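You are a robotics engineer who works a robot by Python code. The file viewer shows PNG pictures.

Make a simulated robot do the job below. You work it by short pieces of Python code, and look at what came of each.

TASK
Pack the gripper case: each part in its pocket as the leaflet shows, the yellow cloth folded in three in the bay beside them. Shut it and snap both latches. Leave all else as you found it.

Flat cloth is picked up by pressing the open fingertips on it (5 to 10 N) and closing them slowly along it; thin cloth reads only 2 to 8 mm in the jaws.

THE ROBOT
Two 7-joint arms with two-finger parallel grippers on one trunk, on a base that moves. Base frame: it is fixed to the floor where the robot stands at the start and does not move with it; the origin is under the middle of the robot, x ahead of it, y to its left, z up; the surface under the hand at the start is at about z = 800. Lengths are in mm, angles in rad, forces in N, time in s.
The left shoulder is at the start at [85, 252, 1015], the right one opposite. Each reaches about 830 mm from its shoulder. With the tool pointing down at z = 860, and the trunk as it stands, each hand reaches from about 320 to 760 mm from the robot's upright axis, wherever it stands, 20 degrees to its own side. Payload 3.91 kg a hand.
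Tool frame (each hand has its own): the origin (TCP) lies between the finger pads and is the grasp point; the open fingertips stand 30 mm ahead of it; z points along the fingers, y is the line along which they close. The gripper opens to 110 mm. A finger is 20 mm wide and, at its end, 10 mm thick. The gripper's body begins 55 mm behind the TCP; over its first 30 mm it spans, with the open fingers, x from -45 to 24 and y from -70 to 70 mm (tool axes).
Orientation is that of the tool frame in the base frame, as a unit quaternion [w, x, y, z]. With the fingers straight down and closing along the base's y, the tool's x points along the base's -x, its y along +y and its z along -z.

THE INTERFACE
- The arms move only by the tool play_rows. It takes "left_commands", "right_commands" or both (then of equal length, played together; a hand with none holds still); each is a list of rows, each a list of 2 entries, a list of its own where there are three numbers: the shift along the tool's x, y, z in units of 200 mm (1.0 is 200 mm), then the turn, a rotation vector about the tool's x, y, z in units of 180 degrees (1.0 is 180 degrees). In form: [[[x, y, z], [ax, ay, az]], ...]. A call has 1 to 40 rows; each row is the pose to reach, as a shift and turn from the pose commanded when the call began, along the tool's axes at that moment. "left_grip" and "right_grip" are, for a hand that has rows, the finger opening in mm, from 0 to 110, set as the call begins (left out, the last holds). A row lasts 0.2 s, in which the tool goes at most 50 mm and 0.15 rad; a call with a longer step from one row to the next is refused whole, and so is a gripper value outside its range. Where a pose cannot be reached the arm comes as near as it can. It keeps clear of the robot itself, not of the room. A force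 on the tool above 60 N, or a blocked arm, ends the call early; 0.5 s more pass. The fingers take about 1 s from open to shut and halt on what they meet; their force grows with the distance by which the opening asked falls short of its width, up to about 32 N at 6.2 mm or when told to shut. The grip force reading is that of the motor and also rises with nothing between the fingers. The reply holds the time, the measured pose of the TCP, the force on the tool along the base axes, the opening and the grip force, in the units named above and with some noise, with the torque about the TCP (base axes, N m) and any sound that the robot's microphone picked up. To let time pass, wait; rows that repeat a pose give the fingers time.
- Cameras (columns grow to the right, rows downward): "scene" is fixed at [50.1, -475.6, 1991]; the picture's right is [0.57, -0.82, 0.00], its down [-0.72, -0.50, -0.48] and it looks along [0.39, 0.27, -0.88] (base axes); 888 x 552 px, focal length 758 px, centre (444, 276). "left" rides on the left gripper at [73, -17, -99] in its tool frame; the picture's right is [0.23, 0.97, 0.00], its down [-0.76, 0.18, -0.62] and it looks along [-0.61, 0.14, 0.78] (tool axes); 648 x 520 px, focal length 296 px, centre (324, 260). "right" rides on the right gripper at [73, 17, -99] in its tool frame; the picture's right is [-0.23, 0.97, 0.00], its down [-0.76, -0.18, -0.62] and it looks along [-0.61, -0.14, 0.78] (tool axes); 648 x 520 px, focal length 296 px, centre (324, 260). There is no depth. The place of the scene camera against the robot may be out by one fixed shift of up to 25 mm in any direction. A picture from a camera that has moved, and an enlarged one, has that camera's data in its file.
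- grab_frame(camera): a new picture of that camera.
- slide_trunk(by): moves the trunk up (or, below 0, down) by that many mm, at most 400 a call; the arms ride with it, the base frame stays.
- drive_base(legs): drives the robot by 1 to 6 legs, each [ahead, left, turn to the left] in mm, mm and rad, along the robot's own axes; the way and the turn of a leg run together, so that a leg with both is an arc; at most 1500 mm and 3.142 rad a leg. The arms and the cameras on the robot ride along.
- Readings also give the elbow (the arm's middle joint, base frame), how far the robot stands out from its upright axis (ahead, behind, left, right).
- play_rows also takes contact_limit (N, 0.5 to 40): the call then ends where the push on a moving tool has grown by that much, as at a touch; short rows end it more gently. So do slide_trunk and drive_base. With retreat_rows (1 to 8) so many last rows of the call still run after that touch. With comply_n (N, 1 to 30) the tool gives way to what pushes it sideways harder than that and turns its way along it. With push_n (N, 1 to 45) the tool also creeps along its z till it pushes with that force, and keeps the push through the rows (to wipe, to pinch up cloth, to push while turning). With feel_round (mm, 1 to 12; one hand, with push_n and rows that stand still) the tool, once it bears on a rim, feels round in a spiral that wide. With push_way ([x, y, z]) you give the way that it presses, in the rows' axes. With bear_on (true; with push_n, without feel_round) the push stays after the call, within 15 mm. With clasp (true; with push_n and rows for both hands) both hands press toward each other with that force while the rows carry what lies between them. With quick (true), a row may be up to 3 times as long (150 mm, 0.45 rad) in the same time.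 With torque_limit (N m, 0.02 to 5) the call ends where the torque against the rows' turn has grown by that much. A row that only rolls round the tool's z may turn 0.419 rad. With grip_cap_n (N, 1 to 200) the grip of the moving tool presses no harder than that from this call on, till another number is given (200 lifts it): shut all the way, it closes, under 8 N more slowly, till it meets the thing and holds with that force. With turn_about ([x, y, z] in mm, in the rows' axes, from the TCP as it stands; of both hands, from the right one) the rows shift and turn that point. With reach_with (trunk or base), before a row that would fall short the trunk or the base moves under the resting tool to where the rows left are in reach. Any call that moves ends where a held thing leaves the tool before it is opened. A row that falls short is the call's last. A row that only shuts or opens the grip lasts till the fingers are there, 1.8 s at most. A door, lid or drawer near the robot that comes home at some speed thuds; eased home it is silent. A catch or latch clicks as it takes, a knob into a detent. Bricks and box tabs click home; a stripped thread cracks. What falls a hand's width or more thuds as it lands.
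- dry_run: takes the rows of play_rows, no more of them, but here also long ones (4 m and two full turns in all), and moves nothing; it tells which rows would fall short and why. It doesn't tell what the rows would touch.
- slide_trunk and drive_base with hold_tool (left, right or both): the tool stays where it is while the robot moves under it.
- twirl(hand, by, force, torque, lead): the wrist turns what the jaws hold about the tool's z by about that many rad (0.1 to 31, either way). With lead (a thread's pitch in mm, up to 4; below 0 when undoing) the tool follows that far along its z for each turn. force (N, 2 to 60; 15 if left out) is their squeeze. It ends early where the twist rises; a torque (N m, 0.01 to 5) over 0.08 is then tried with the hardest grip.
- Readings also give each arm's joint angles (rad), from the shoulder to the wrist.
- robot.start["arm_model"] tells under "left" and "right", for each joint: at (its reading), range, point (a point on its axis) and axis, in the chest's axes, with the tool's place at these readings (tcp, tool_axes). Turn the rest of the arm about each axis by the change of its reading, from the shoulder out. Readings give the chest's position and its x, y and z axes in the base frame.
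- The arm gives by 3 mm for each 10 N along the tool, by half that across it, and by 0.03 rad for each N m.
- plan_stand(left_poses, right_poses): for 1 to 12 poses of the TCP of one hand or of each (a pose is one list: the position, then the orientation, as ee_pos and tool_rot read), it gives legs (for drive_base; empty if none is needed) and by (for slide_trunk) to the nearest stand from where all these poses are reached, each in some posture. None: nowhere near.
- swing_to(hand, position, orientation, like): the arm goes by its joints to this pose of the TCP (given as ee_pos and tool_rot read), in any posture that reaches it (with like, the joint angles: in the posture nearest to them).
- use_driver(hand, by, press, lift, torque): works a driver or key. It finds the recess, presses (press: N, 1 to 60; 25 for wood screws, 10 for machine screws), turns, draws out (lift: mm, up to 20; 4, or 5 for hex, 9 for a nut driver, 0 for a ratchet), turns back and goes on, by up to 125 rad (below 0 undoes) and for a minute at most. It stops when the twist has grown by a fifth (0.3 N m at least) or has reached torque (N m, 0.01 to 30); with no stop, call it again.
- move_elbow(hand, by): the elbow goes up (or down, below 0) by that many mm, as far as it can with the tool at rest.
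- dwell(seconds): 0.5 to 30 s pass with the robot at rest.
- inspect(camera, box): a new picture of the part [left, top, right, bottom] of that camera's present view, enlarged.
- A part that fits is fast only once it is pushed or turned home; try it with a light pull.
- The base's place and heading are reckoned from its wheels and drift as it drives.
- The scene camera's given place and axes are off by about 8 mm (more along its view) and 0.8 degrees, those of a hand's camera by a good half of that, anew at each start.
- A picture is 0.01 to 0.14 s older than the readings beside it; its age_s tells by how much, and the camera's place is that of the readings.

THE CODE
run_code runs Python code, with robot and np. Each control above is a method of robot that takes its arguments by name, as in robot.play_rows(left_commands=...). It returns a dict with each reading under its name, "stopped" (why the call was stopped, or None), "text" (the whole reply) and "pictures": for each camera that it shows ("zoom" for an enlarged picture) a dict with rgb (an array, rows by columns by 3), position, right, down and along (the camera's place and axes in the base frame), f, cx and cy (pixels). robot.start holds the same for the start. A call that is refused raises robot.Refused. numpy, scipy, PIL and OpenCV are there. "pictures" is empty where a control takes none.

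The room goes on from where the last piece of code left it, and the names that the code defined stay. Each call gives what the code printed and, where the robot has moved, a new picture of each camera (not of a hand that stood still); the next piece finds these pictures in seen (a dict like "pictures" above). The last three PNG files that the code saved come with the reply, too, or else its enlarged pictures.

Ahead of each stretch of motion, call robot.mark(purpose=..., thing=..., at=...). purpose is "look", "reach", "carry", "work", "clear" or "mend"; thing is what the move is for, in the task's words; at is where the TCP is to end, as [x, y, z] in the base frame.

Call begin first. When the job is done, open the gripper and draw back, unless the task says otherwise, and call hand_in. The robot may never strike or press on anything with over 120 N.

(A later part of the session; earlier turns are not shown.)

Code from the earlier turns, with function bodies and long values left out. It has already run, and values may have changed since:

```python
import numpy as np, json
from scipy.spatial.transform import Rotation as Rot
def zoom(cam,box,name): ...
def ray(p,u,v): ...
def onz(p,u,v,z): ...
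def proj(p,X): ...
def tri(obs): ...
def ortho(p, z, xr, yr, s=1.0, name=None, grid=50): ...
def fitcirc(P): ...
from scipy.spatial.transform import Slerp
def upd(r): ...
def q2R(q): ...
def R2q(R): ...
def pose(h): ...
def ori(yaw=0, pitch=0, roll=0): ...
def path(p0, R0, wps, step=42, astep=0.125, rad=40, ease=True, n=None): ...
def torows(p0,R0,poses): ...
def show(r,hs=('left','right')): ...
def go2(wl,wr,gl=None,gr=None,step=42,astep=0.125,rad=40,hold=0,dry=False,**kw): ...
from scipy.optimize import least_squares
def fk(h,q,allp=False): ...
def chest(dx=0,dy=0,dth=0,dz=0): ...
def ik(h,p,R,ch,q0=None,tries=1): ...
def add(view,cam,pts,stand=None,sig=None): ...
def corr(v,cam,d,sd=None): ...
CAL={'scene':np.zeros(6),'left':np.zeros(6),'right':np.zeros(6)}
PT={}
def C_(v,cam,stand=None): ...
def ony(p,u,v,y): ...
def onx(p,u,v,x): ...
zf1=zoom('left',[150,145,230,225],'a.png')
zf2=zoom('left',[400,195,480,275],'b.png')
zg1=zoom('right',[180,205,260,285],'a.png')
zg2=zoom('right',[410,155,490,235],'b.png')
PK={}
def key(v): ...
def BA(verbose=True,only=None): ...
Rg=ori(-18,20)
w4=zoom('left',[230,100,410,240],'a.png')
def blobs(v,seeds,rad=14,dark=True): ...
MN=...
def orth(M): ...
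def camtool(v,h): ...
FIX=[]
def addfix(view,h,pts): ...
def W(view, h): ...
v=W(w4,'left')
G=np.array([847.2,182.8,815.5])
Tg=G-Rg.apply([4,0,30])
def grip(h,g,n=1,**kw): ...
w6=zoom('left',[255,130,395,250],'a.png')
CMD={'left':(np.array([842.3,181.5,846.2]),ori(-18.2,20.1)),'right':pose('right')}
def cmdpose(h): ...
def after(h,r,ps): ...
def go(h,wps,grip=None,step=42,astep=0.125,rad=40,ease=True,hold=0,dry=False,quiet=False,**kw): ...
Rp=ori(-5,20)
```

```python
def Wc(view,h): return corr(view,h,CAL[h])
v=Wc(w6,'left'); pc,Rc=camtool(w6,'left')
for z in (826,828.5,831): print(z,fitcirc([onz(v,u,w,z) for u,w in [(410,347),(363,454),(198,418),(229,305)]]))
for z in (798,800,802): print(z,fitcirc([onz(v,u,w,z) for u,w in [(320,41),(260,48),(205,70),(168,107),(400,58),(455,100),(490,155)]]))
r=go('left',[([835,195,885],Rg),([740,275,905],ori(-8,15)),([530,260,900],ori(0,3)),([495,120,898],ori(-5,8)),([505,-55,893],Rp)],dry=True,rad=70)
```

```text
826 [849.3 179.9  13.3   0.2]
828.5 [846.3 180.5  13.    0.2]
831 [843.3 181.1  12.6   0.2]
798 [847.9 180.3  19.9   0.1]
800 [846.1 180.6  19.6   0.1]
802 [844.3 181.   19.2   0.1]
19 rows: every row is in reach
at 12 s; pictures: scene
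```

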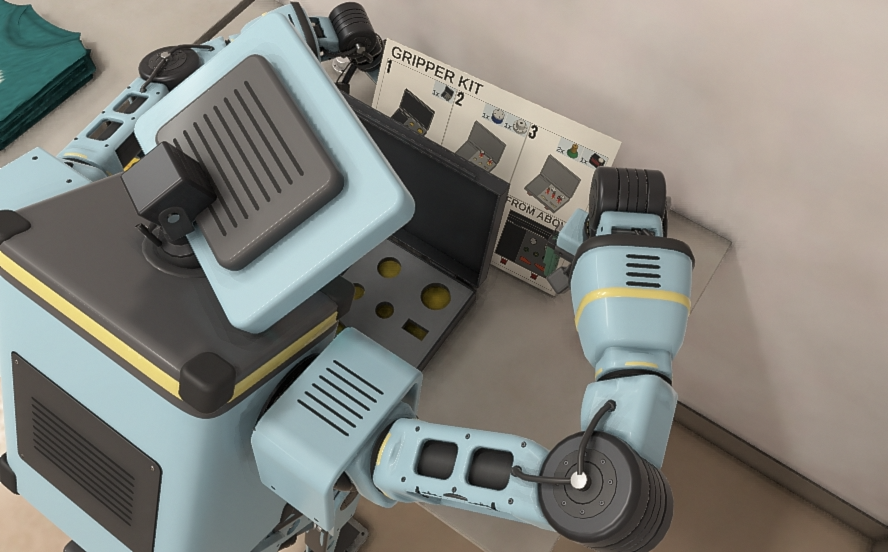

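```python
Bt=Rc.inv().apply(np.array([846.2,180.6,800])-pc); At=Rc.inv().apply([0,0,1]); print(Bt,At)
Rp=ori(-2,20.1)
Tp=np.array([518,-56,848])-Rp.apply(Bt); print(Tp)
robot.mark(purpose='carry',thing='blue cylinder part',at=(Tp-[0,0,30]).tolist())
r=go('left',[([835,195,885],Rg),([740,275,905],ori(-8,15)),([528,260,902],ori(0,3)),([495,120,902],ori(-2,8)),(Tp,Rp)],rad=70,hold=1)
```

```text
[11.19351451 -0.42492343 44.34404858] [-0.3447476   0.00162233 -0.93869402]
[513.29021242 -55.41034816 893.49000092]
t 16.0 stopped None
left [512.1 -52.7 893.2] ypr [-2.2 19.8  0. ] F [-0.3, 0.5, -0.4] T [0.01, 0.0, 0.02] gap 39.2 25.1 elb [524.7, 246.9, 1067.6] q [1.95, 0.073, -1.588, 1.995, -2.028, 1.703, -1.288]
  > left joints allow a turn about the tool's z of: [1.745, -4.363]
  miss [-1.2  2.7 -0.3]
at 16 s; pictures: scene, left
```

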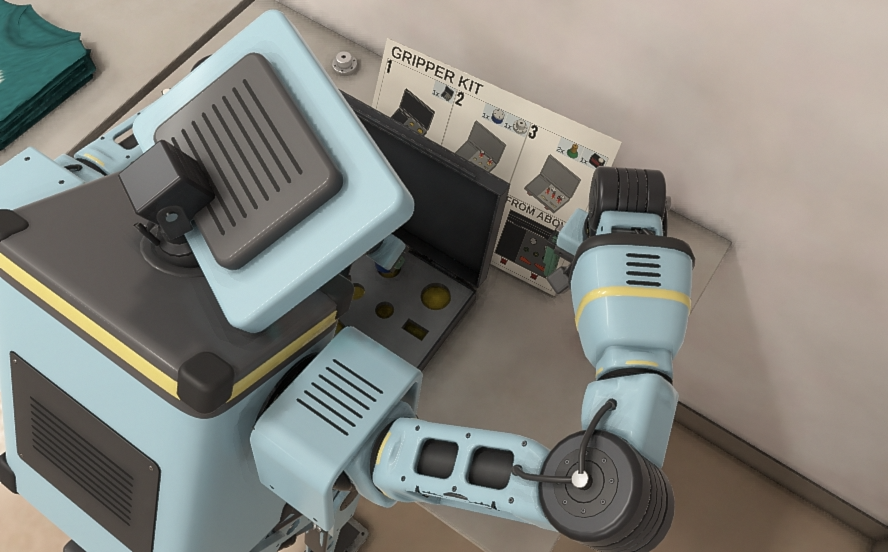

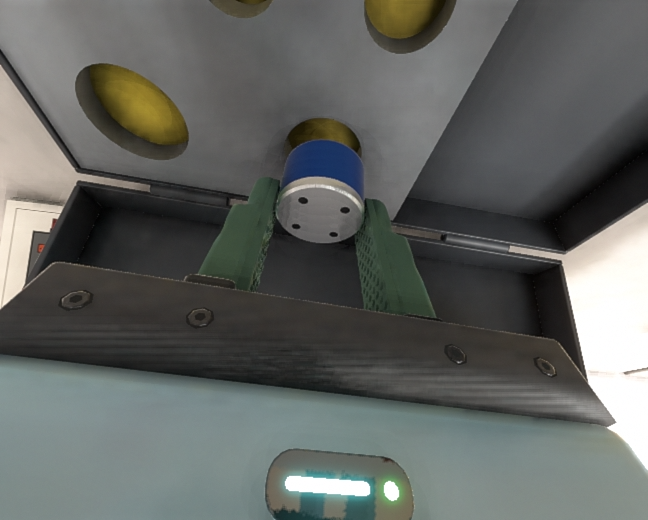

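```python
S4=dict(seen)
u1=zoom('left',[250,100,410,250],'a.png')
u2=zoom('left',[40,40,220,200],'b.png')
u3=zoom('left',[340,0,600,270],'c.png')
print(camtool(u1,'left')[0],pose('left')[0],CMD['left'][0])
```

```text
[511.03688278 -52.90544339 894.70264731] [512.1 -52.7 893.2] [513.29021242 -55.41034816 893.49000092]
at 16 s; pictures: a.png, b.png, c.png
```

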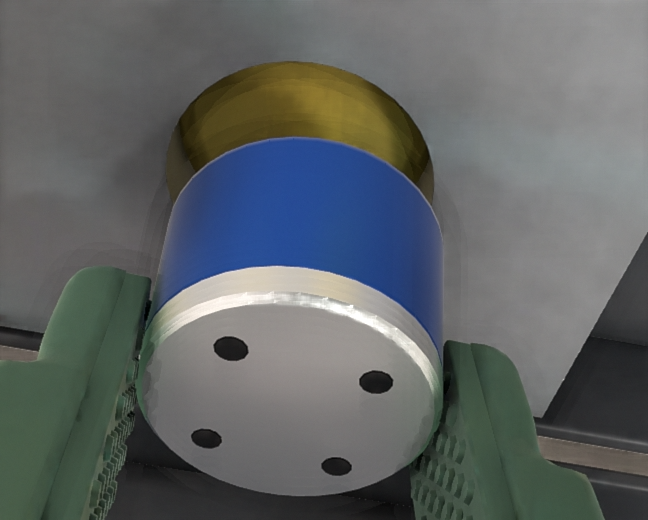

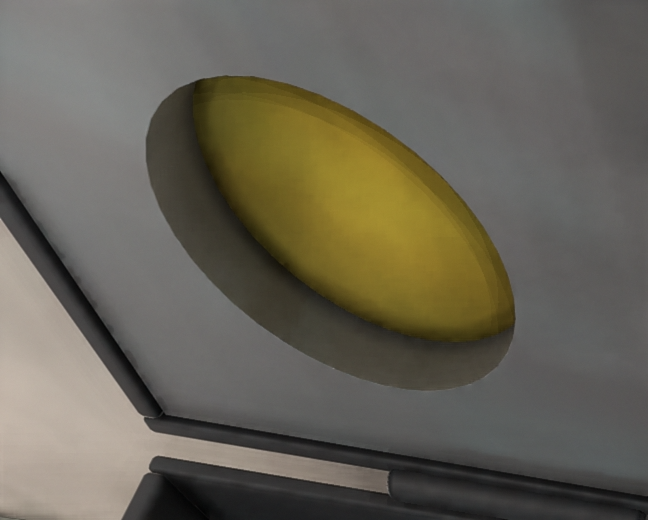

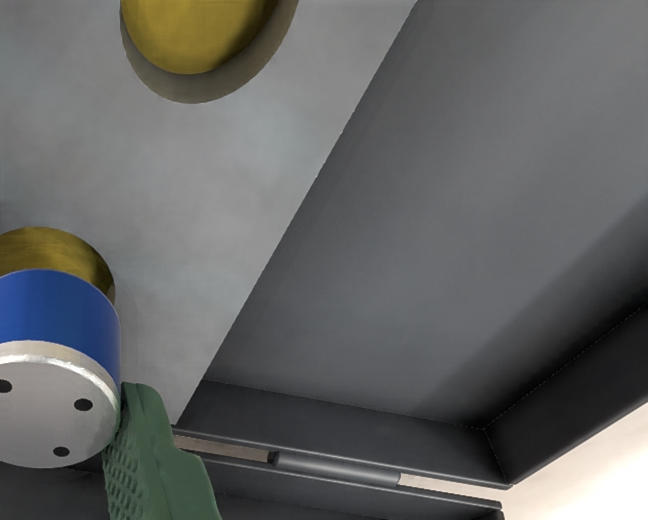

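```python
pcyl=[(166,165),(178,122),(215,85),(290,61),(360,77),(410,117),(434,175)]
pbig=[(146,150),(170,95),(235,75),(380,126),(480,222),(516,325),(425,390),(333,368),(200,272)]
pcl=[(120,15),(135,72),(192,103),(260,70),(297,2)]
pc,Rc=camtool(u1,'left')
for z in (827,829,831,833,835):
    a=fitcirc([onz(Wc(u1,'left'),u,w,z) for u,w in pcyl]);b=fitcirc([onz(Wc(u2,'left'),u,w,z) for u,w in pbig]);c=fitcirc([onz(Wc(u3,'left'),u,w,z) for u,w in pcl])
    print(z,a,b,c,'dist',np.round([np.linalg.norm(a[:2]-b[:2]),np.linalg.norm(c[:2]-b[:2])],1),np.round(onz(Wc(u2,'left'),163,414,z),1),np.round(onz(Wc(u3,'left'),176,425,z),1))
print('scene',np.linalg.norm(PK['cyl'][:2]-PK['fl'][:2]),np.linalg.norm(PK['cupL'][:2]-PK['fl'][:2]),PT['foamBR'],PT['foamBL'])
B=pc+Rc.apply(Bt); print('part bottom',B,Rc.apply(At))
v=Wc(u1,'left')
print(fitcirc([onz(v,u,w,B[2]+28.5) for u,w in [(376.5,382),(336,466.5),(206,438.5),(231,348.5)]]),fitcirc([onz(v,u,w,B[2]) for u,w in [(298,137),(240,147),(195,175),(360,149),(410,181),(438,225)]]))
```

```text
827 [521.5 -54.6  21.2   0.1] [ 521.8 -152.8   26.1    0.1] [450.8 -35.2  16.1   0. ] dist [ 98.2 137.4] [ 565.4 -200.5  827. ] [565.6   2.8 827. ]
829 [520.  -54.7  20.9   0.1] [ 520.2 -151.4   25.7    0.1] [450.3 -35.7  15.8   0. ] dist [ 96.7 135.2] [ 563.2 -198.4  829. ] [563.4   1.8 829. ]
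831 [518.4 -54.9  20.6   0.1] [ 518.7 -150.1   25.3    0.1] [449.7 -36.1  15.6   0. ] dist [ 95.2 133.3] [ 561.  -196.4  831. ] [561.1   0.9 831. ]
833 [516.8 -55.   20.3   0.1] [ 517.1 -148.8   25.     0.1] [449.2 -36.5  15.4   0. ] dist [ 93.8 131.2] [ 558.7 -194.4  833. ] [558.9  -0.1 833. ]
835 [515.2 -55.1  20.    0.1] [ 515.5 -147.5   24.6    0.1] [448.6 -36.9  15.1   0. ] dist [ 92.4 129.3] [ 556.5 -192.4  835. ] [556.6  -1.1 835. ]
scene 98.1 136.754524605221 [ 559.89120031 -194.50193701  831.69187795] [560.1401759    1.79064012 831.3527479 ]
part bottom [515.58492038 -53.43507949 849.19545215] [ 0.0047301  -0.0001008   0.99998881]
[515.7 -53.5  12.8   0.1] [515.6 -53.4  19.5   0. ]
at 16 s; pictures: none, as the robot has not moved
```

```python
s1=zoom('scene',[355,235,455,315],'a.png')
s2=zoom('scene',[320,42,370,82],'b.png')
```

```text
at 16 s; pictures: a.png, b.png
```

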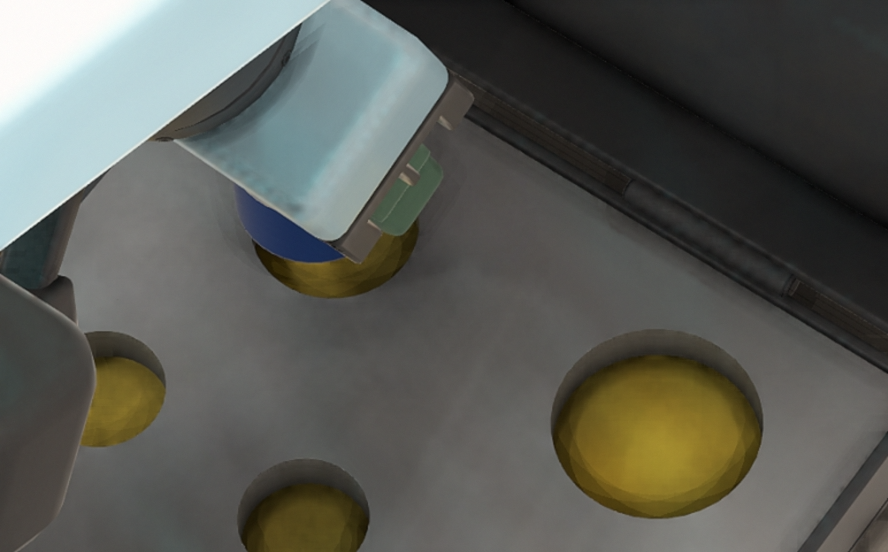

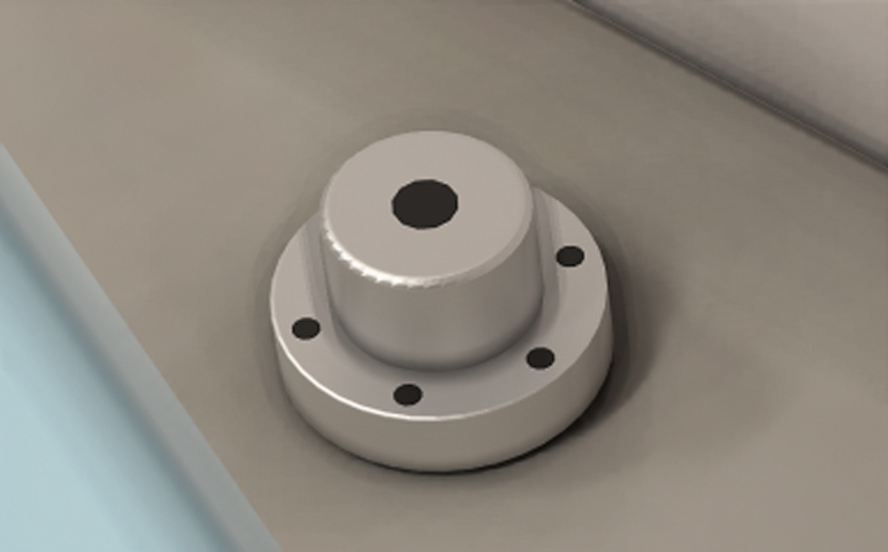

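```python
v=C_(s2,'scene')
print('flange base',fitcirc([onz(v,u,w,800) for u,w in [(279,375),(320,433),(380,463),(440,471),(520,455),(580,412),(612,345)]]),'disc top',fitcirc([onz(v,u,w,809.5) for u,w in [(271,305),(290,240),(300,372),(400,419),(500,407),(575,362),(608,290),(570,212)]]),'hub',fitcirc([onz(v,u,w,828) for u,w in [(321,208),(430,130),(535,203),(425,287),(350,155),(505,153)]]))
v=C_(s1,'scene')
def fitr(P,r):
    P=np.array(P)[:,:2]; c0=fitcirc(P)[:2]; s=least_squares(lambda c:np.linalg.norm(P-c,axis=1)-r,c0); return s.x
pk=fitcirc([onz(v,u,w,831) for u,w in [(253,243),(270,274),(300,291),(335,298),(380,286),(408,260),(420,224)]]); print('pocket',pk)
print('big',fitcirc([onz(v,u,w,831) for u,w in [(550,425),(657,328),(763,424),(657,518),(582,357),(733,490)]]))
pts=[(238,208),(245,229),(262,248),(285,259),(315,262),(340,258)]
for h in (15,17,19,21,23):
    sc_=pk[:2]-fitr([onz(v,u,w,831+h) for u,w in pts],19.7)
    a=fitcirc([onz(Wc(u1,'left'),u,w,B[2]-h) for u,w in pcyl])
    print(h,'scene',np.round(sc_,1),fitcirc([onz(v,u,w,831+h) for u,w in pts]),'hand',np.round(a[:2]-B[:2],1))
```

```text
flange base [860.  314.2  25.    0.1] disc top [860.9 314.8  25.    0.2] hub [860.3 313.9  15.7   0.2]
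pocket [517.7 -54.5  21.1   0.1]
big [ 517.6 -152.2   26.     0.1]
15 scene [ 2.1 -3.6] [514.3 -51.1  18.6   0.1] hand [ 0.2 -1.7]
17 scene [ 2.9 -2.8] [513.5 -51.8  18.6   0.1] hand [ 1.8 -1.5]
19 scene [ 3.7 -2. ] [512.7 -52.6  18.5   0.1] hand [ 3.4 -1.4]
21 scene [ 4.5 -1.3] [511.8 -53.4  18.5   0.1] hand [ 5.  -1.3]
23 scene [ 5.3 -0.5] [511.  -54.2  18.5   0.1] hand [ 6.6 -1.2]
at 16 s; pictures: none, as the robot has not moved
```

```python
r=go('left',[([515.3,-54.6,878],Rp)],step=10,hold=1)
u4=zoom('left',[250,100,410,250],'a.png')
s3=zoom('scene',[355,235,455,315],'b.png')
print(camtool(u4,'left')[0],pose('left')[0],CMD['left'][0])
```

```text
t 17.1 stopped None
left [514.1 -53.  878.3] ypr [-2.2 19.8  0. ] F [-0.6, 0.5, -0.5] T [0.0, 0.01, -0.01] gap 39.2 24.5 elb [523.7, 246.9, 1058.8] q [1.929, 0.077, -1.616, 1.984, -2.059, 1.679, -1.292]
  > left joints allow a turn about the tool's z of: [1.92, -4.538]
  miss [-1.2  1.6  0.3]
[513.93828245 -53.70598401 879.60468199] [514.1 -53.  878.3] [515.3 -54.6 878. ]
at 17 s; pictures: scene, left, a.png, b.png
```

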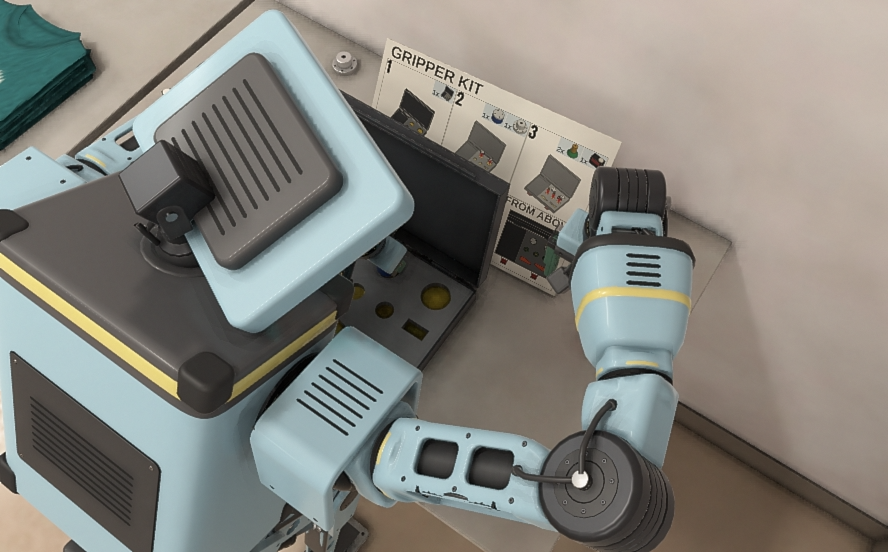

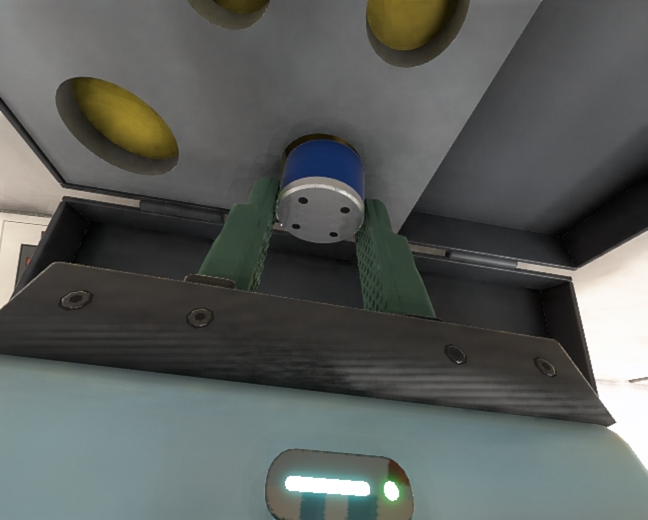

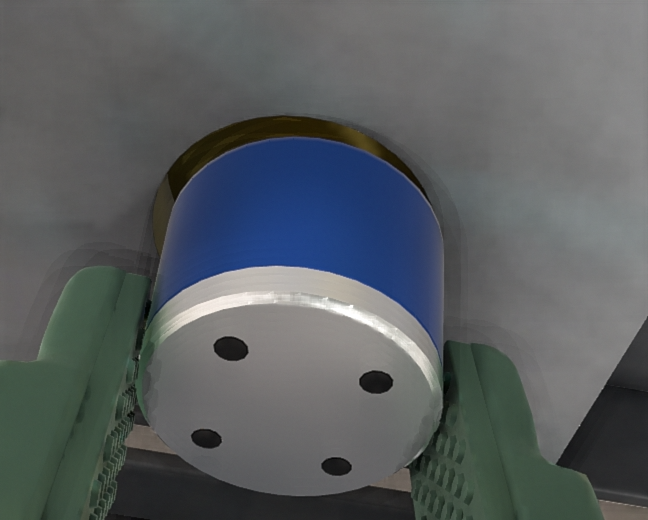

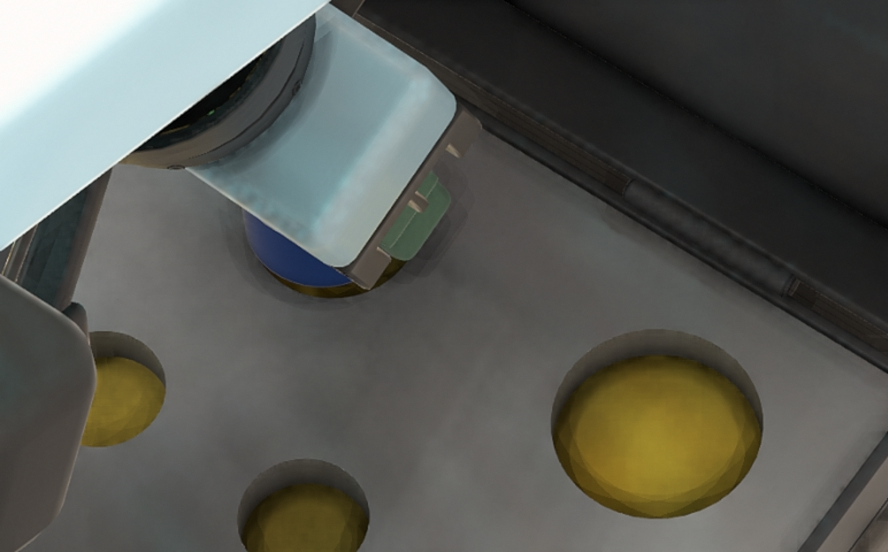

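```python
pc,Rc=camtool(u4,'left'); B=pc+Rc.apply(Bt); v=C_(s3,'scene')
pcyl=[(153,222),(165,177),(215,132),(285,115),(360,131),(410,168),(428,195)]
pts=[(245,222),(249,243),(268,266),(298,282),(325,287),(352,282)]
for h in (2,4,6,8):
    sc_=pk[:2]-fitr([onz(v,u,w,831+h) for u,w in pts],20)
    a=fitcirc([onz(Wc(u4,'left'),u,w,B[2]-h) for u,w in pcyl])
    print(h,'scene',np.round(sc_,1),'hand',np.round(a[:2]-B[:2],1),a[2])
```

```text
2 scene [ 0.5 -2.6] hand [-0.7 -1.5] 20.3
4 scene [ 1.3 -1.8] hand [ 1.1 -1.4] 20.6
6 scene [ 2.1 -1.1] hand [ 2.8 -1.2] 21.0
8 scene [ 2.8 -0.3] hand [ 4.6 -1.1] 21.3
at 17 s; pictures: none, as the robot has not moved
```

```python
r=go('left',[([516.3,-56.3,877],Rp),([516.3,-56.3,858],Rp)],step=3,rad=1,contact_limit=6)
u5=zoom('left',[250,100,410,250],'a.png')
```

```text
t 19.8 stopped stopped in row 10 (left hand): the force on the tool changed by as much as was asked; the commanded pose now lies on the row's line, as far along as the tool got
left [517.  -54.8 862.3] ypr [-2.2 19.8  0. ] F [0.0, 1.3, 0.8] T [0.03, -0.04, 0.04] gap 39.2 24.5 elb [524.0, 247.6, 1054.5] q [1.904, 0.073, -1.649, 1.963, -2.096, 1.653, -1.293]
  > left joints allow a turn about the tool's z of: [1.92, -4.538]
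  > stopped in row 10 (left hand): the force on the tool changed by as much as was asked; the commanded pose now lies on the row's line, as far along as the tool got
  miss [0.7 1.5 4.3]
  (command reset to the reading)
at 20 s; pictures: scene, left, a.png
```

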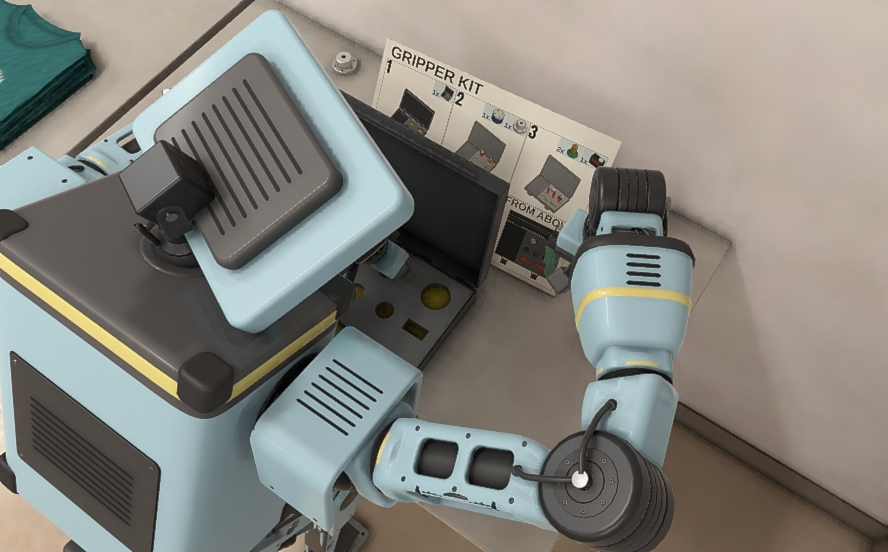

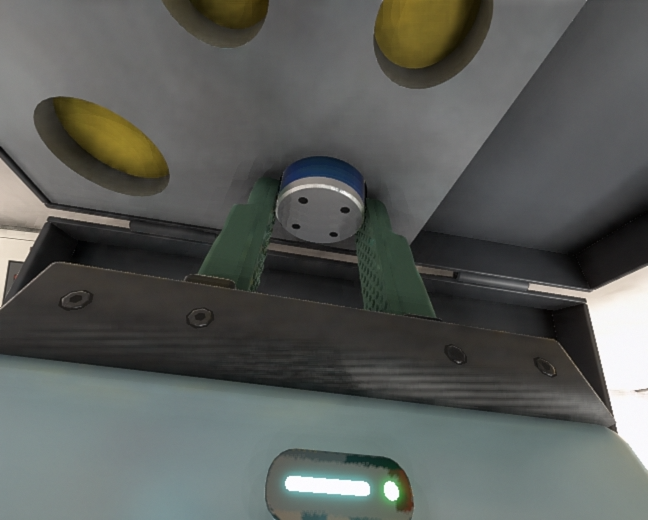

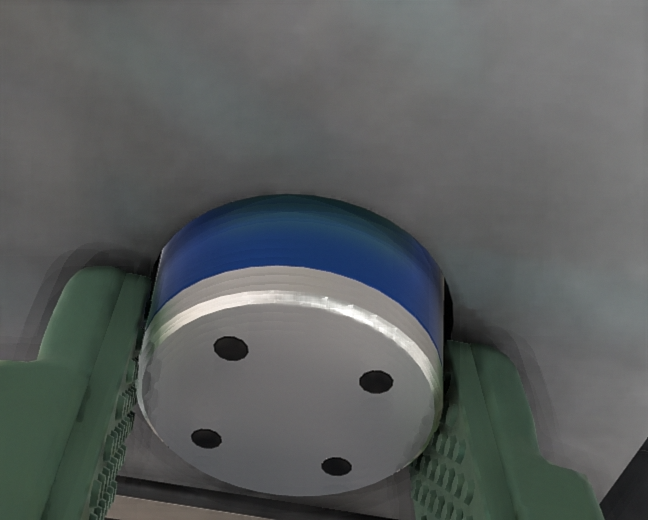

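```python
def path(p0,R0,wps,step=42,astep=0.125,rad=40,ease=True,n=None):
    Ps=[np.array(p0,float)];Rs=[R0];Vs=[]
    for w in wps:
        Ps.append(np.array(w[0],float)); Rs.append(w[1] if len(w)>1 and w[1] is not None else Rs[-1]); Vs.append(w[2] if len(w)>2 else step)
    seg=[max(np.linalg.norm(Ps[i+1]-Ps[i])/Vs[i],(Rs[i+1]*Rs[i].inv()).magnitude()/astep,1e-3) for i in range(len(Ps)-1)]
    T=np.r_[0,np.cumsum(seg)]
    sl=Slerp(T,Rot.concatenate(Rs))
    def lin(t): return np.array([np.interp(t,T,[P[k] for P in Ps]) for k in range(3)])
    def pos(t):
        for i in range(1,len(Ps)-1):
            d0=np.linalg.norm(Ps[i]-Ps[i-1]);d1=np.linalg.norm(Ps[i+1]-Ps[i])
            if min(d0,d1)<1e-6: continue
            r=min(rad,d0*0.45,d1*0.45); ta=T[i]-seg[i-1]*r/d0; tb=T[i]+seg[i]*r/d1
            if ta<t<tb:
                s=0.5*(t-ta)/(T[i]-ta) if t<T[i] else 0.5+0.5*(t-T[i])/(tb-T[i])
                return (1-s)**2*lin(ta)+2*s*(1-s)*Ps[i]+s*s*lin(tb)
        return lin(t)
    tot=T[-1]
    if n is None: n=max(1,int(np.ceil(tot+(2 if ease else 0))))
    if ease and n>=3:
        k=np.arange(n)+0.5; w=np.minimum(1,np.minimum(k,n-k)/2.0); s=np.cumsum(w)/w.sum()
    else: s=np.arange(1,n+1)/n
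    return [(pos(x*tot),sl(min(x*tot,tot))) for x in s]
def after(h,r,ps,p0):
    p,R=pose(h)
    if r['stopped'] is None and np.linalg.norm(p-ps[-1][0])<8: CMD[h]=ps[-1]; return
    if r['stopped'] and "row's line" in r['stopped']:
        pts=[p0]+[x[0] for x in ps]; best=None
        for i in range(len(ps)):
            d=pts[i+1]-pts[i]; t=0 if d@d<1e-9 else np.clip((p-pts[i])@d/(d@d),0,1); q=pts[i]+t*d
            if best is None or np.linalg.norm(q-p)<best[0]: best=(np.linalg.norm(q-p),q,ps[i][1])
        CMD[h]=(best[1],best[2] if (best[2]*R.inv()).magnitude()<0.02 else R); return
    CMD[h]=(p,R); print('  (command reset to the reading)')
def go(h,wps,grip=None,step=42,astep=0.125,rad=40,ease=True,hold=0,wait=0,dry=False,quiet=False,**kw):
    p0,R0=CMD[h]; ps=[(p0,R0)]*wait+path(p0,R0,wps,step,astep,rad,ease); ps+= [ps[-1]]*hold
    a={h+'_commands':torows(p0,R0,ps)}
    if dry:
        r=robot.dry_run(**a); print(len(ps),'rows:',r['text']); return 'every row' in r['text']
    if grip is not None: a[h+'_grip']=grip
    r=upd(robot.play_rows(**a,**kw))
    if not quiet: show(r,(h,)); print('  miss',np.round(pose(h)[0]-ps[-1][0],1))
    after(h,r,ps,p0); return r
CMD['left']=(np.array([516.3,-56.3,862.3]),Rp)
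Rg=ori(0,20); G=np.array([859.5,313.5,815.5]); Tg=G-Rg.apply([4,0,30])
w=[([510,-54,900],Rp,20),([495,120,902],ori(-2,8)),([528,260,902],ori(0,3)),([730,305,905],ori(0,15)),(Tg+[-12,0,45],Rg),(Tg,Rg,18)]
if go('left',w,rad=70,wait=2,dry=True):
    robot.mark(purpose='reach',thing='silver flange part',at=Tg.tolist())
    r=go('left',w,rad=70,wait=2,grip=60)
    u6=zoom('left',[250,100,410,250],'a.png')
```

```text
24 rows: every row is in reach
t 25.2 stopped None
left [854.  313.7 844. ] ypr [-0.1 19.8  0.1] F [0.0, 0.7, -0.5] T [0.01, -0.02, -0.02] gap 60.4 0.1 elb [490.8, 393.6, 1056.1] q [1.876, 0.52, -1.443, 0.88, -1.854, 1.161, -2.756]
  > left joints allow a turn about the tool's z of: [0.175, -5.934]
  miss [ 1.   0.2 -1.1]
at 25 s; pictures: scene, left, a.png
```

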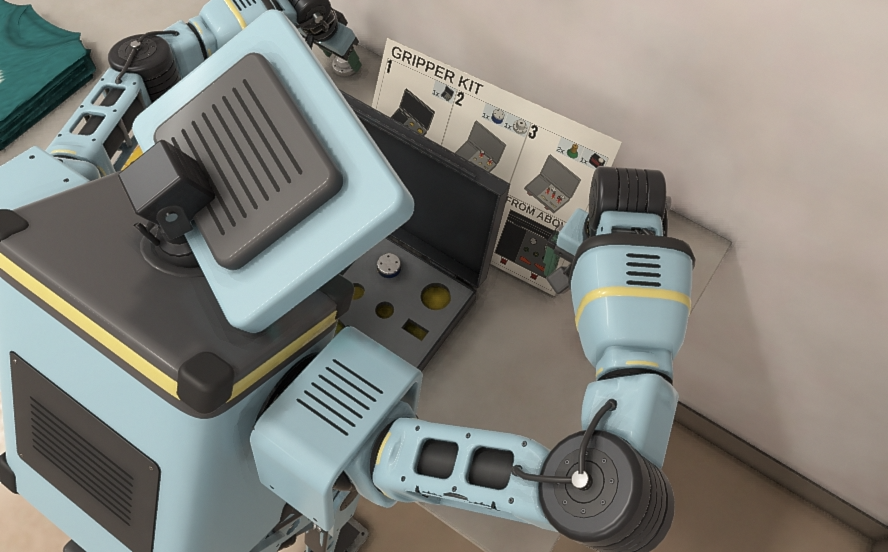

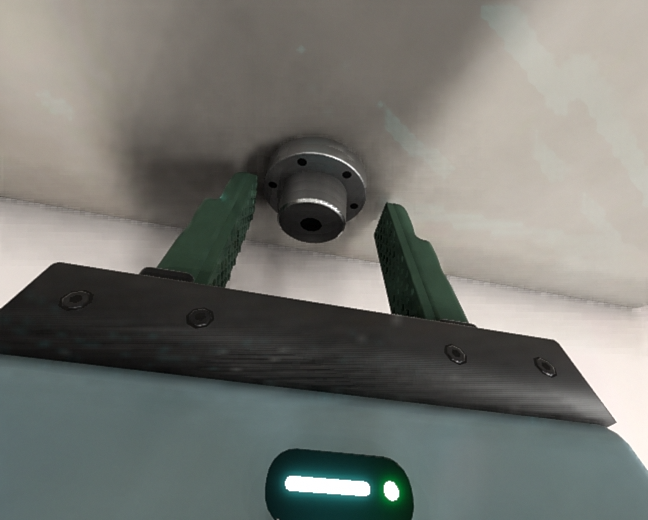

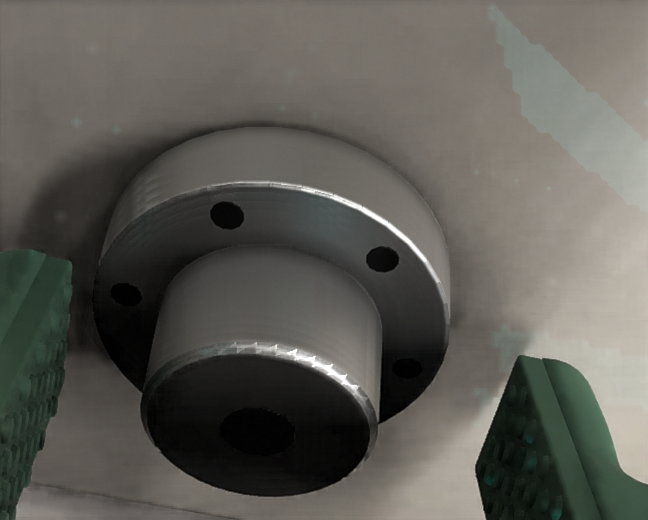

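```python
v=Wc(u6,'left'); pc,Rc=camtool(u6,'left'); print(pc)
for z in (796,798,800): print(z,fitcirc([onz(v,u,w,z) for u,w in [(112,218),(145,165),(200,135),(265,126),(340,140),(410,187),(447,250)]]),fitcirc([onz(v,u,w,z+9.5) for u,w in [(227,215),(382.5,259),(407,369),(126,294)]]),onz(v,258,431,z+28))
c=fitcirc([onz(v,u,w,800) for u,w in [(112,218),(145,165),(200,135),(265,126),(340,140),(410,187),(447,250)]]); print(Rc.inv().apply([c[0],c[1],815]-pc))
```

```text
[851.97613328 315.1998011  845.16944023]
796 [864.4 312.3  25.5   0.2] [866.6 312.6  21.6   0.1] [866.84700914 312.37211035 824.        ]
798 [862.6 312.1  25.1   0.2] [864.5 312.4  21.2   0.1] [864.34342716 312.11392424 826.        ]
800 [860.7 311.9  24.6   0.2] [862.5 312.1  20.8   0.1] [861.83984517 311.85573813 828.        ]
[ 2.02988288 -3.44121465 31.32454754]
at 25 s; pictures: none, as the robot has not moved
```

```python
r=go('left',[(CMD['left'][0]+[1,-3,0],None)],grip=0,step=3,hold=3,grip_cap_n=25)
u7=zoom('left',[250,100,410,250],'a.png')
```

```text
t 27.6 stopped None
left [853.1 310.4 844. ] ypr [-0.1 19.8  0.1] F [0.1, -0.4, -0.1] T [0.0, 0.03, 0.0] gap 30.1 24.3 elb [494.4, 390.7, 1056.3] q [1.876, 0.515, -1.443, 0.88, -1.855, 1.161, -2.751]
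  > left joints allow a turn about the tool's z of: [0.175, -5.934]
  miss [-0.9 -0.1 -1.1]
at 28 s; pictures: scene, left, a.png
```

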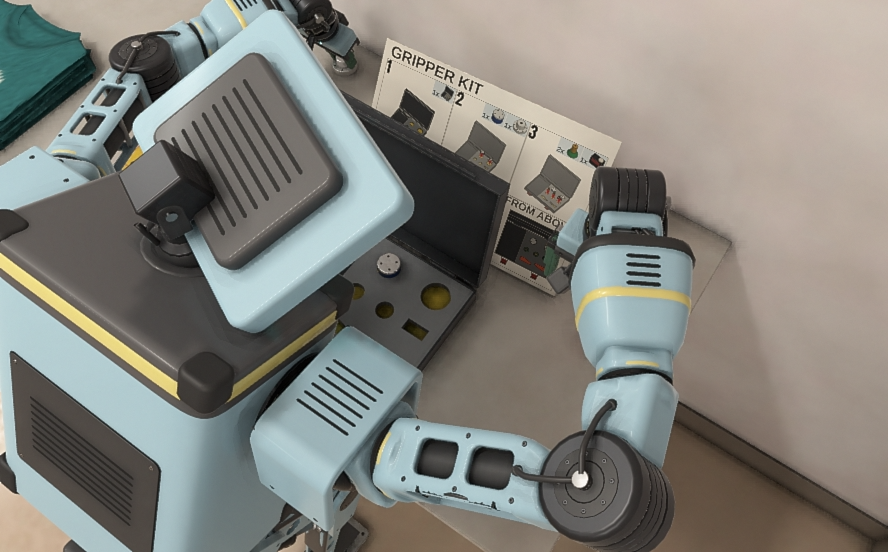

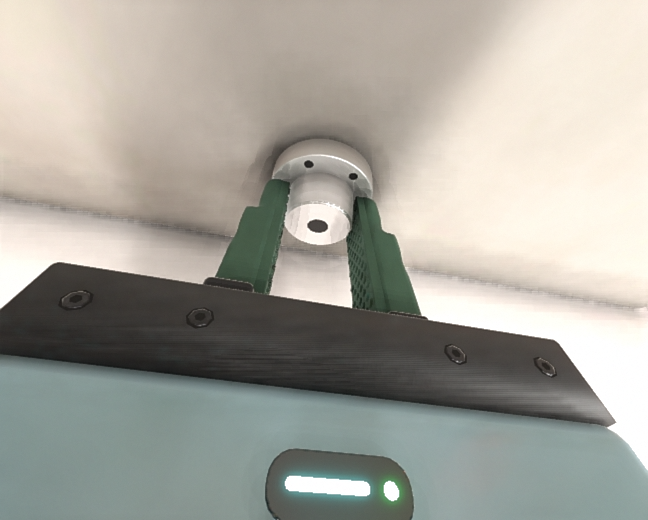

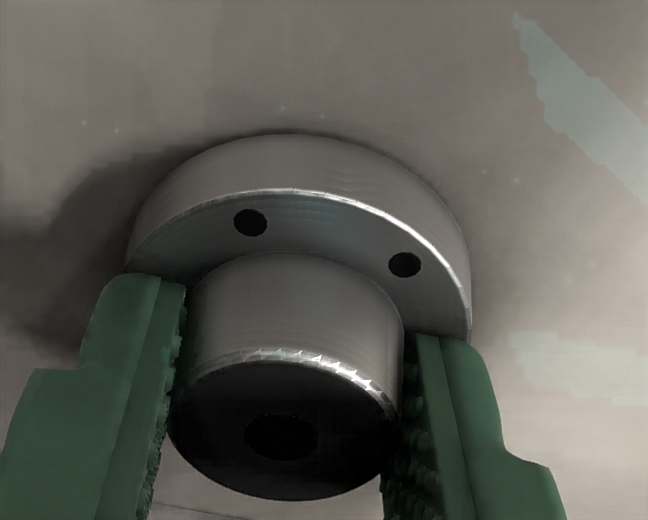

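```python
pc,Rc=camtool(u5,'left'); Bcyl=pc+Rc.apply(Bt); print('cyl seated at',Bcyl,pc)
v=Wc(u7,'left'); pc,Rc=camtool(u7,'left')
c=fitcirc([onz(v,u,w,800) for u,w in [(136,222),(168,172),(222,142),(288,133),(362,147),(432,193),(468,255)]]); print(c)
Bt=Rc.inv().apply([c[0],c[1],800]-pc); At=Rc.inv().apply([0,0,1]); print(Bt,At)
Rp=ori(-10,20); tgt=np.array([520.0,-152.3,838]); Tp=tgt-Rp.apply(Bt)+[1.0,-1.0,-1.3]; print(Tp)
w=[(CMD['left'][0]+[-10,0,42],None,25),([730,295,905],ori(0,15)),([528,260,905],ori(0,3)),([495,120,908],ori(-2,8)),([495,-50,912],ori(-6,16)),(Tp+[0,0,22],Rp),(Tp,Rp,12)]
print(ik('left',Tp,Rp,chest(),q0=[1.904, 0.073, -1.649, 1.963, -2.096, 1.653, -1.293]))
ok=go('left',w,rad=70,dry=True)
```

```text
cyl seated at [519.80667541 -56.04416359 817.18001193] [515.26118149 -55.46409394 862.68684631]
[862.7 311.4  24.5   0.2]
[ 7.05029997 -0.40760593 45.20642026] [-0.33860923  0.0017663  -0.94092543]
[ 512.36863319 -151.36416325  881.59148414]
{'err': 0.0, 'aerr': 0.0, 'q': array([ 2.08, -0.2 , -1.73,  1.69, -1.93,  1.47, -1.38]), 'elb': array([ 515.,  157., 1108.])}
24 rows: every row is in reach
at 28 s; pictures: scene
```

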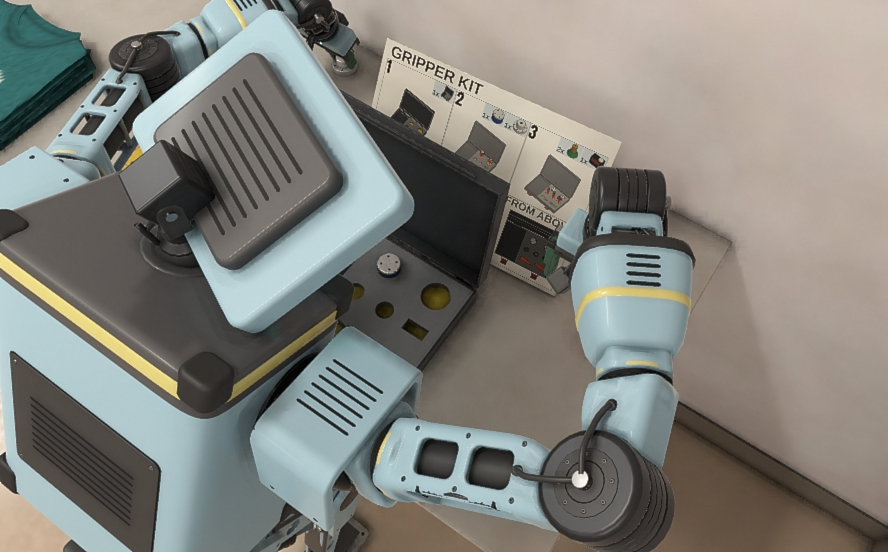

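```python
robot.mark(purpose='carry',thing='silver flange part',at=(Tp-[0,0,19]).tolist())
r=go('left',w,rad=70,hold=1)
u8=zoom('left',[250,100,410,250],'a.png')
s4=zoom('scene',[385,255,485,335],'b.png')
print(camtool(u8,'left')[0],pose('left')[0],CMD['left'][0])
```

```text
t 32.8 stopped None
left [ 511.1 -151.3  881.5] ypr [-10.   19.6   0.1] F [-0.2, 0.1, -1.0] T [-0.01, 0.0, -0.01] gap 30.1 24.2 elb [511.3, 159.2, 1071.9] q [1.955, -0.185, -1.63, 1.691, -2.037, 1.597, -1.438]
  > left joints allow a turn about the tool's z of: [1.571, -4.712]
  miss [-1.3  0.1 -0.1]
[ 511.54678256 -151.5700608   882.32180724] [ 511.1 -151.3  881.5] [ 512.36863319 -151.36416325  881.59148414]
at 33 s; pictures: scene, left, a.png, b.png
```

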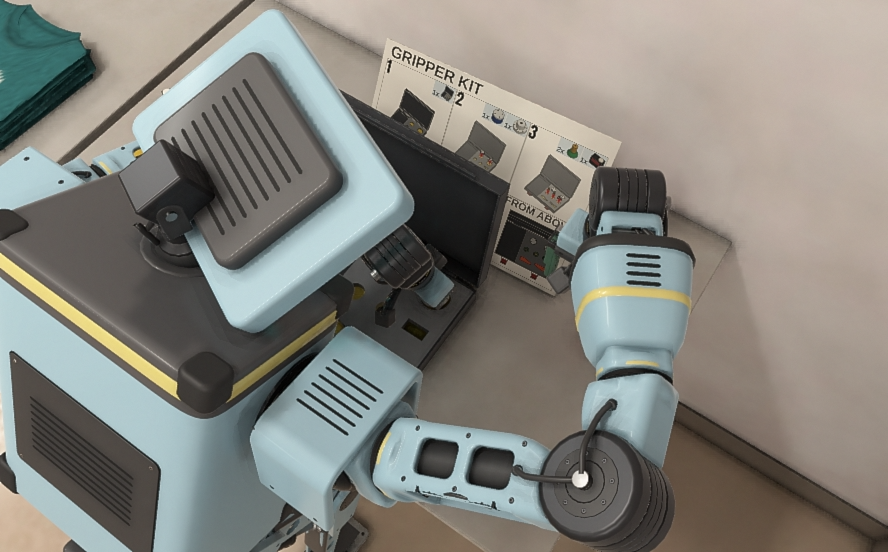

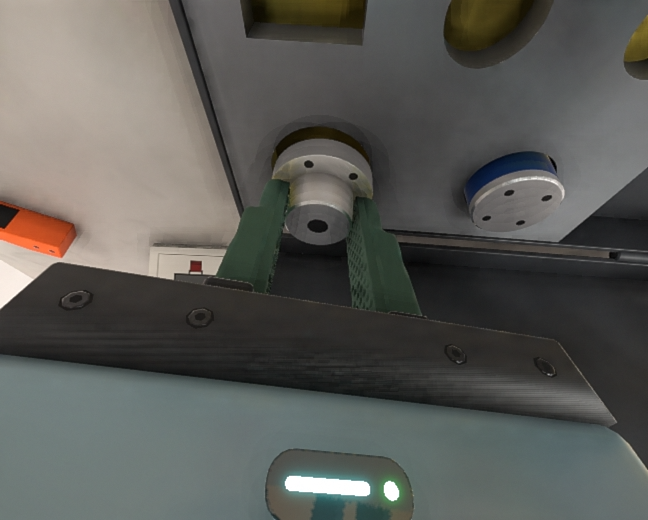

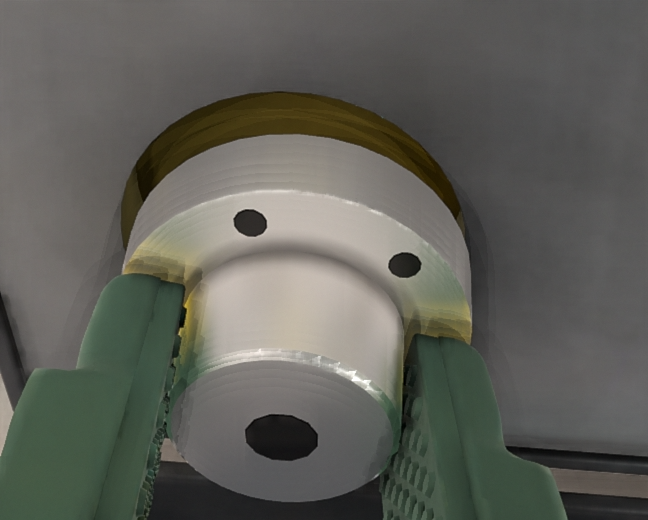

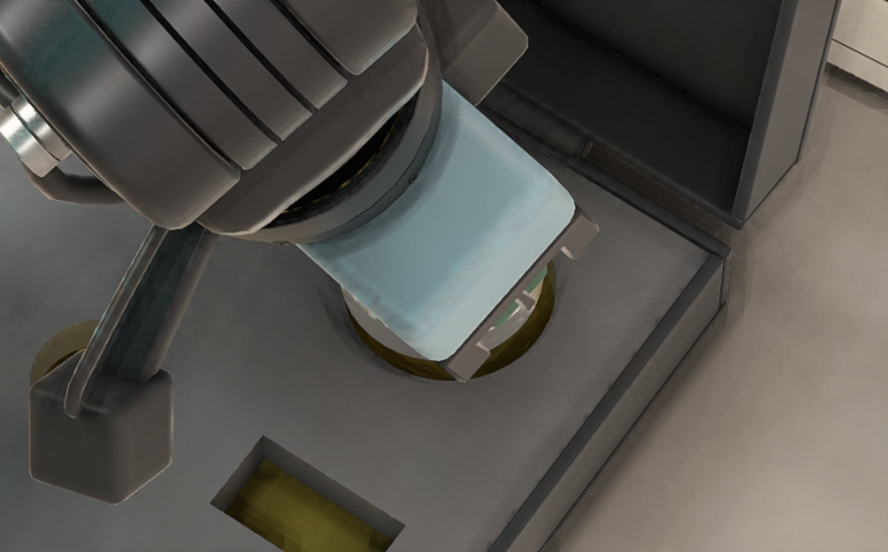

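```python
pc,Rc=camtool(u8,'left'); B=pc+Rc.apply(Bt); v=C_(s4,'scene'); print(B,Rc.apply(At))
pp=[(121,222),(135,168),(185,115),(280,91),(360,107),(430,158),(466,230)]
pk=fitcirc([onz(v,u,w,831) for u,w in [(347,310),(375,355),(420,377),(447,381),(510,362),(545,325),(555,285)]]); print(pk)
pts=[(342,285),(352,318),(380,345),(420,360),(505,341),(530,315),(543,280)]
for h in (5,7,9,11):
    sc_=pk[:2]-fitr([onz(v,u,w,831+h) for u,w in pts],25)
    a=fitcirc([onz(Wc(u8,'left'),u,w,B[2]-h) for u,w in pp])
    print(h,'scene',np.round(sc_,1),'hand',np.round(a[:2]-B[:2],1),a[2])
```

```text
[ 520.02796566 -153.38188171  837.39653436] [ 0.00001829 -0.00067361  0.99999977]
[ 517.2 -152.1   25.8    0.1]
5 scene [-0.4 -2.5] hand [-1.7 -1.2] 25.1
7 scene [ 0.4 -1.9] hand [ 0.1 -1.3] 25.5
9 scene [ 1.2 -1.4] hand [ 1.8 -1.4] 26.0
11 scene [ 2.  -0.8] hand [ 3.6 -1.5] 26.4
at 33 s; pictures: none, as the robot has not moved
```

```python
r=go('left',[([512.1,-153.1,879],Rp),([512.0,-153.1,858],Rp)],step=3.5,rad=1,contact_limit=6)
u9=zoom('left',[250,100,410,250],'a.png')
```

```text
t 35.3 stopped stopped in row 9 (left hand): the force on the tool changed by as much as was asked; the commanded pose now lies on the row's line, as far along as the tool got
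left [ 512.  -152.3  861.2] ypr [-10.   19.6   0.1] F [0.3, 0.5, 1.8] T [0.0, 0.03, -0.01] gap 30.1 24.3 elb [511.2, 158.9, 1062.3] q [1.927, -0.192, -1.669, 1.67, -2.066, 1.566, -1.435]
  > left joints allow a turn about the tool's z of: [1.571, -4.887]
  > stopped in row 9 (left hand): the force on the tool changed by as much as was asked; the commanded pose now lies on the row's line, as far along as the tool got
  miss [0.  0.8 3.2]
at 35 s; pictures: scene, left, a.png
```

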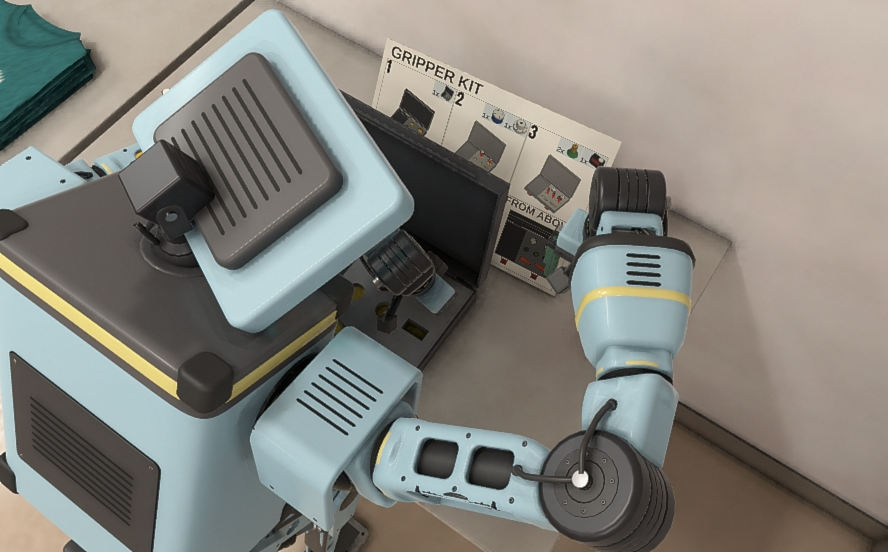

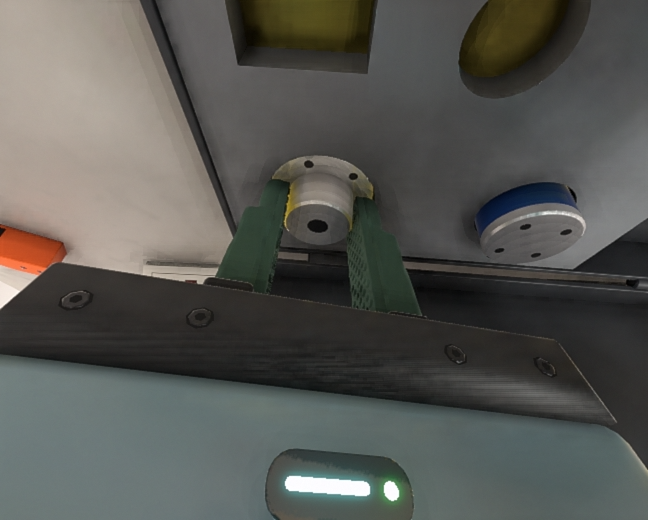

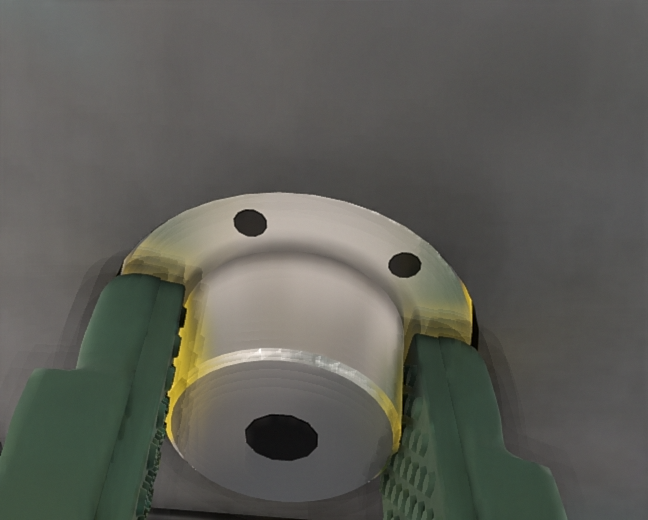

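```python
pc,Rc=camtool(u9,'left'); Bfl=pc+Rc.apply(Bt); print('flange seated at',Bfl)
Rg=ori(0,10); G=np.array([711,250,818.]); Tg=G-Rg.apply([2,0,30])
w=[(CMD['left'][0]+[-8,2,40],None,20),([495,-50,908],ori(-6,16)),([495,120,905],ori(-2,8)),([528,258,902],ori(0,3)),(Tg+[-20,3,48],Rg),(Tg,Rg,18)]
if go('left',w,rad=70,wait=2,dry=True):
    robot.mark(purpose='reach',thing='first suction cup part',at=Tg.tolist())
    r=go('left',w,rad=70,wait=2,grip=46)
    v1=zoom('left',[250,100,410,250],'a.png')
    s5=zoom('scene',[340,240,470,350],'b.png')
```

```text
flange seated at [ 519.27307133 -152.95827295  816.43923216]
23 rows: every row is in reach
t 40.5 stopped None
left [707.2 251.2 847.3] ypr [-0.   9.8  0.1] F [-0.1, -0.9, 0.4] T [0.02, 0.02, 0.01] gap 46.1 0.1 elb [451.3, 461.6, 1058.4] q [1.883, 0.763, -1.515, 1.609, -1.845, 1.388, -2.279]
  > left joints allow a turn about the tool's z of: [0.698, -5.76]
  miss [-0.6  1.2 -0.6]
at 41 s; pictures: scene, left, a.png, b.png
```

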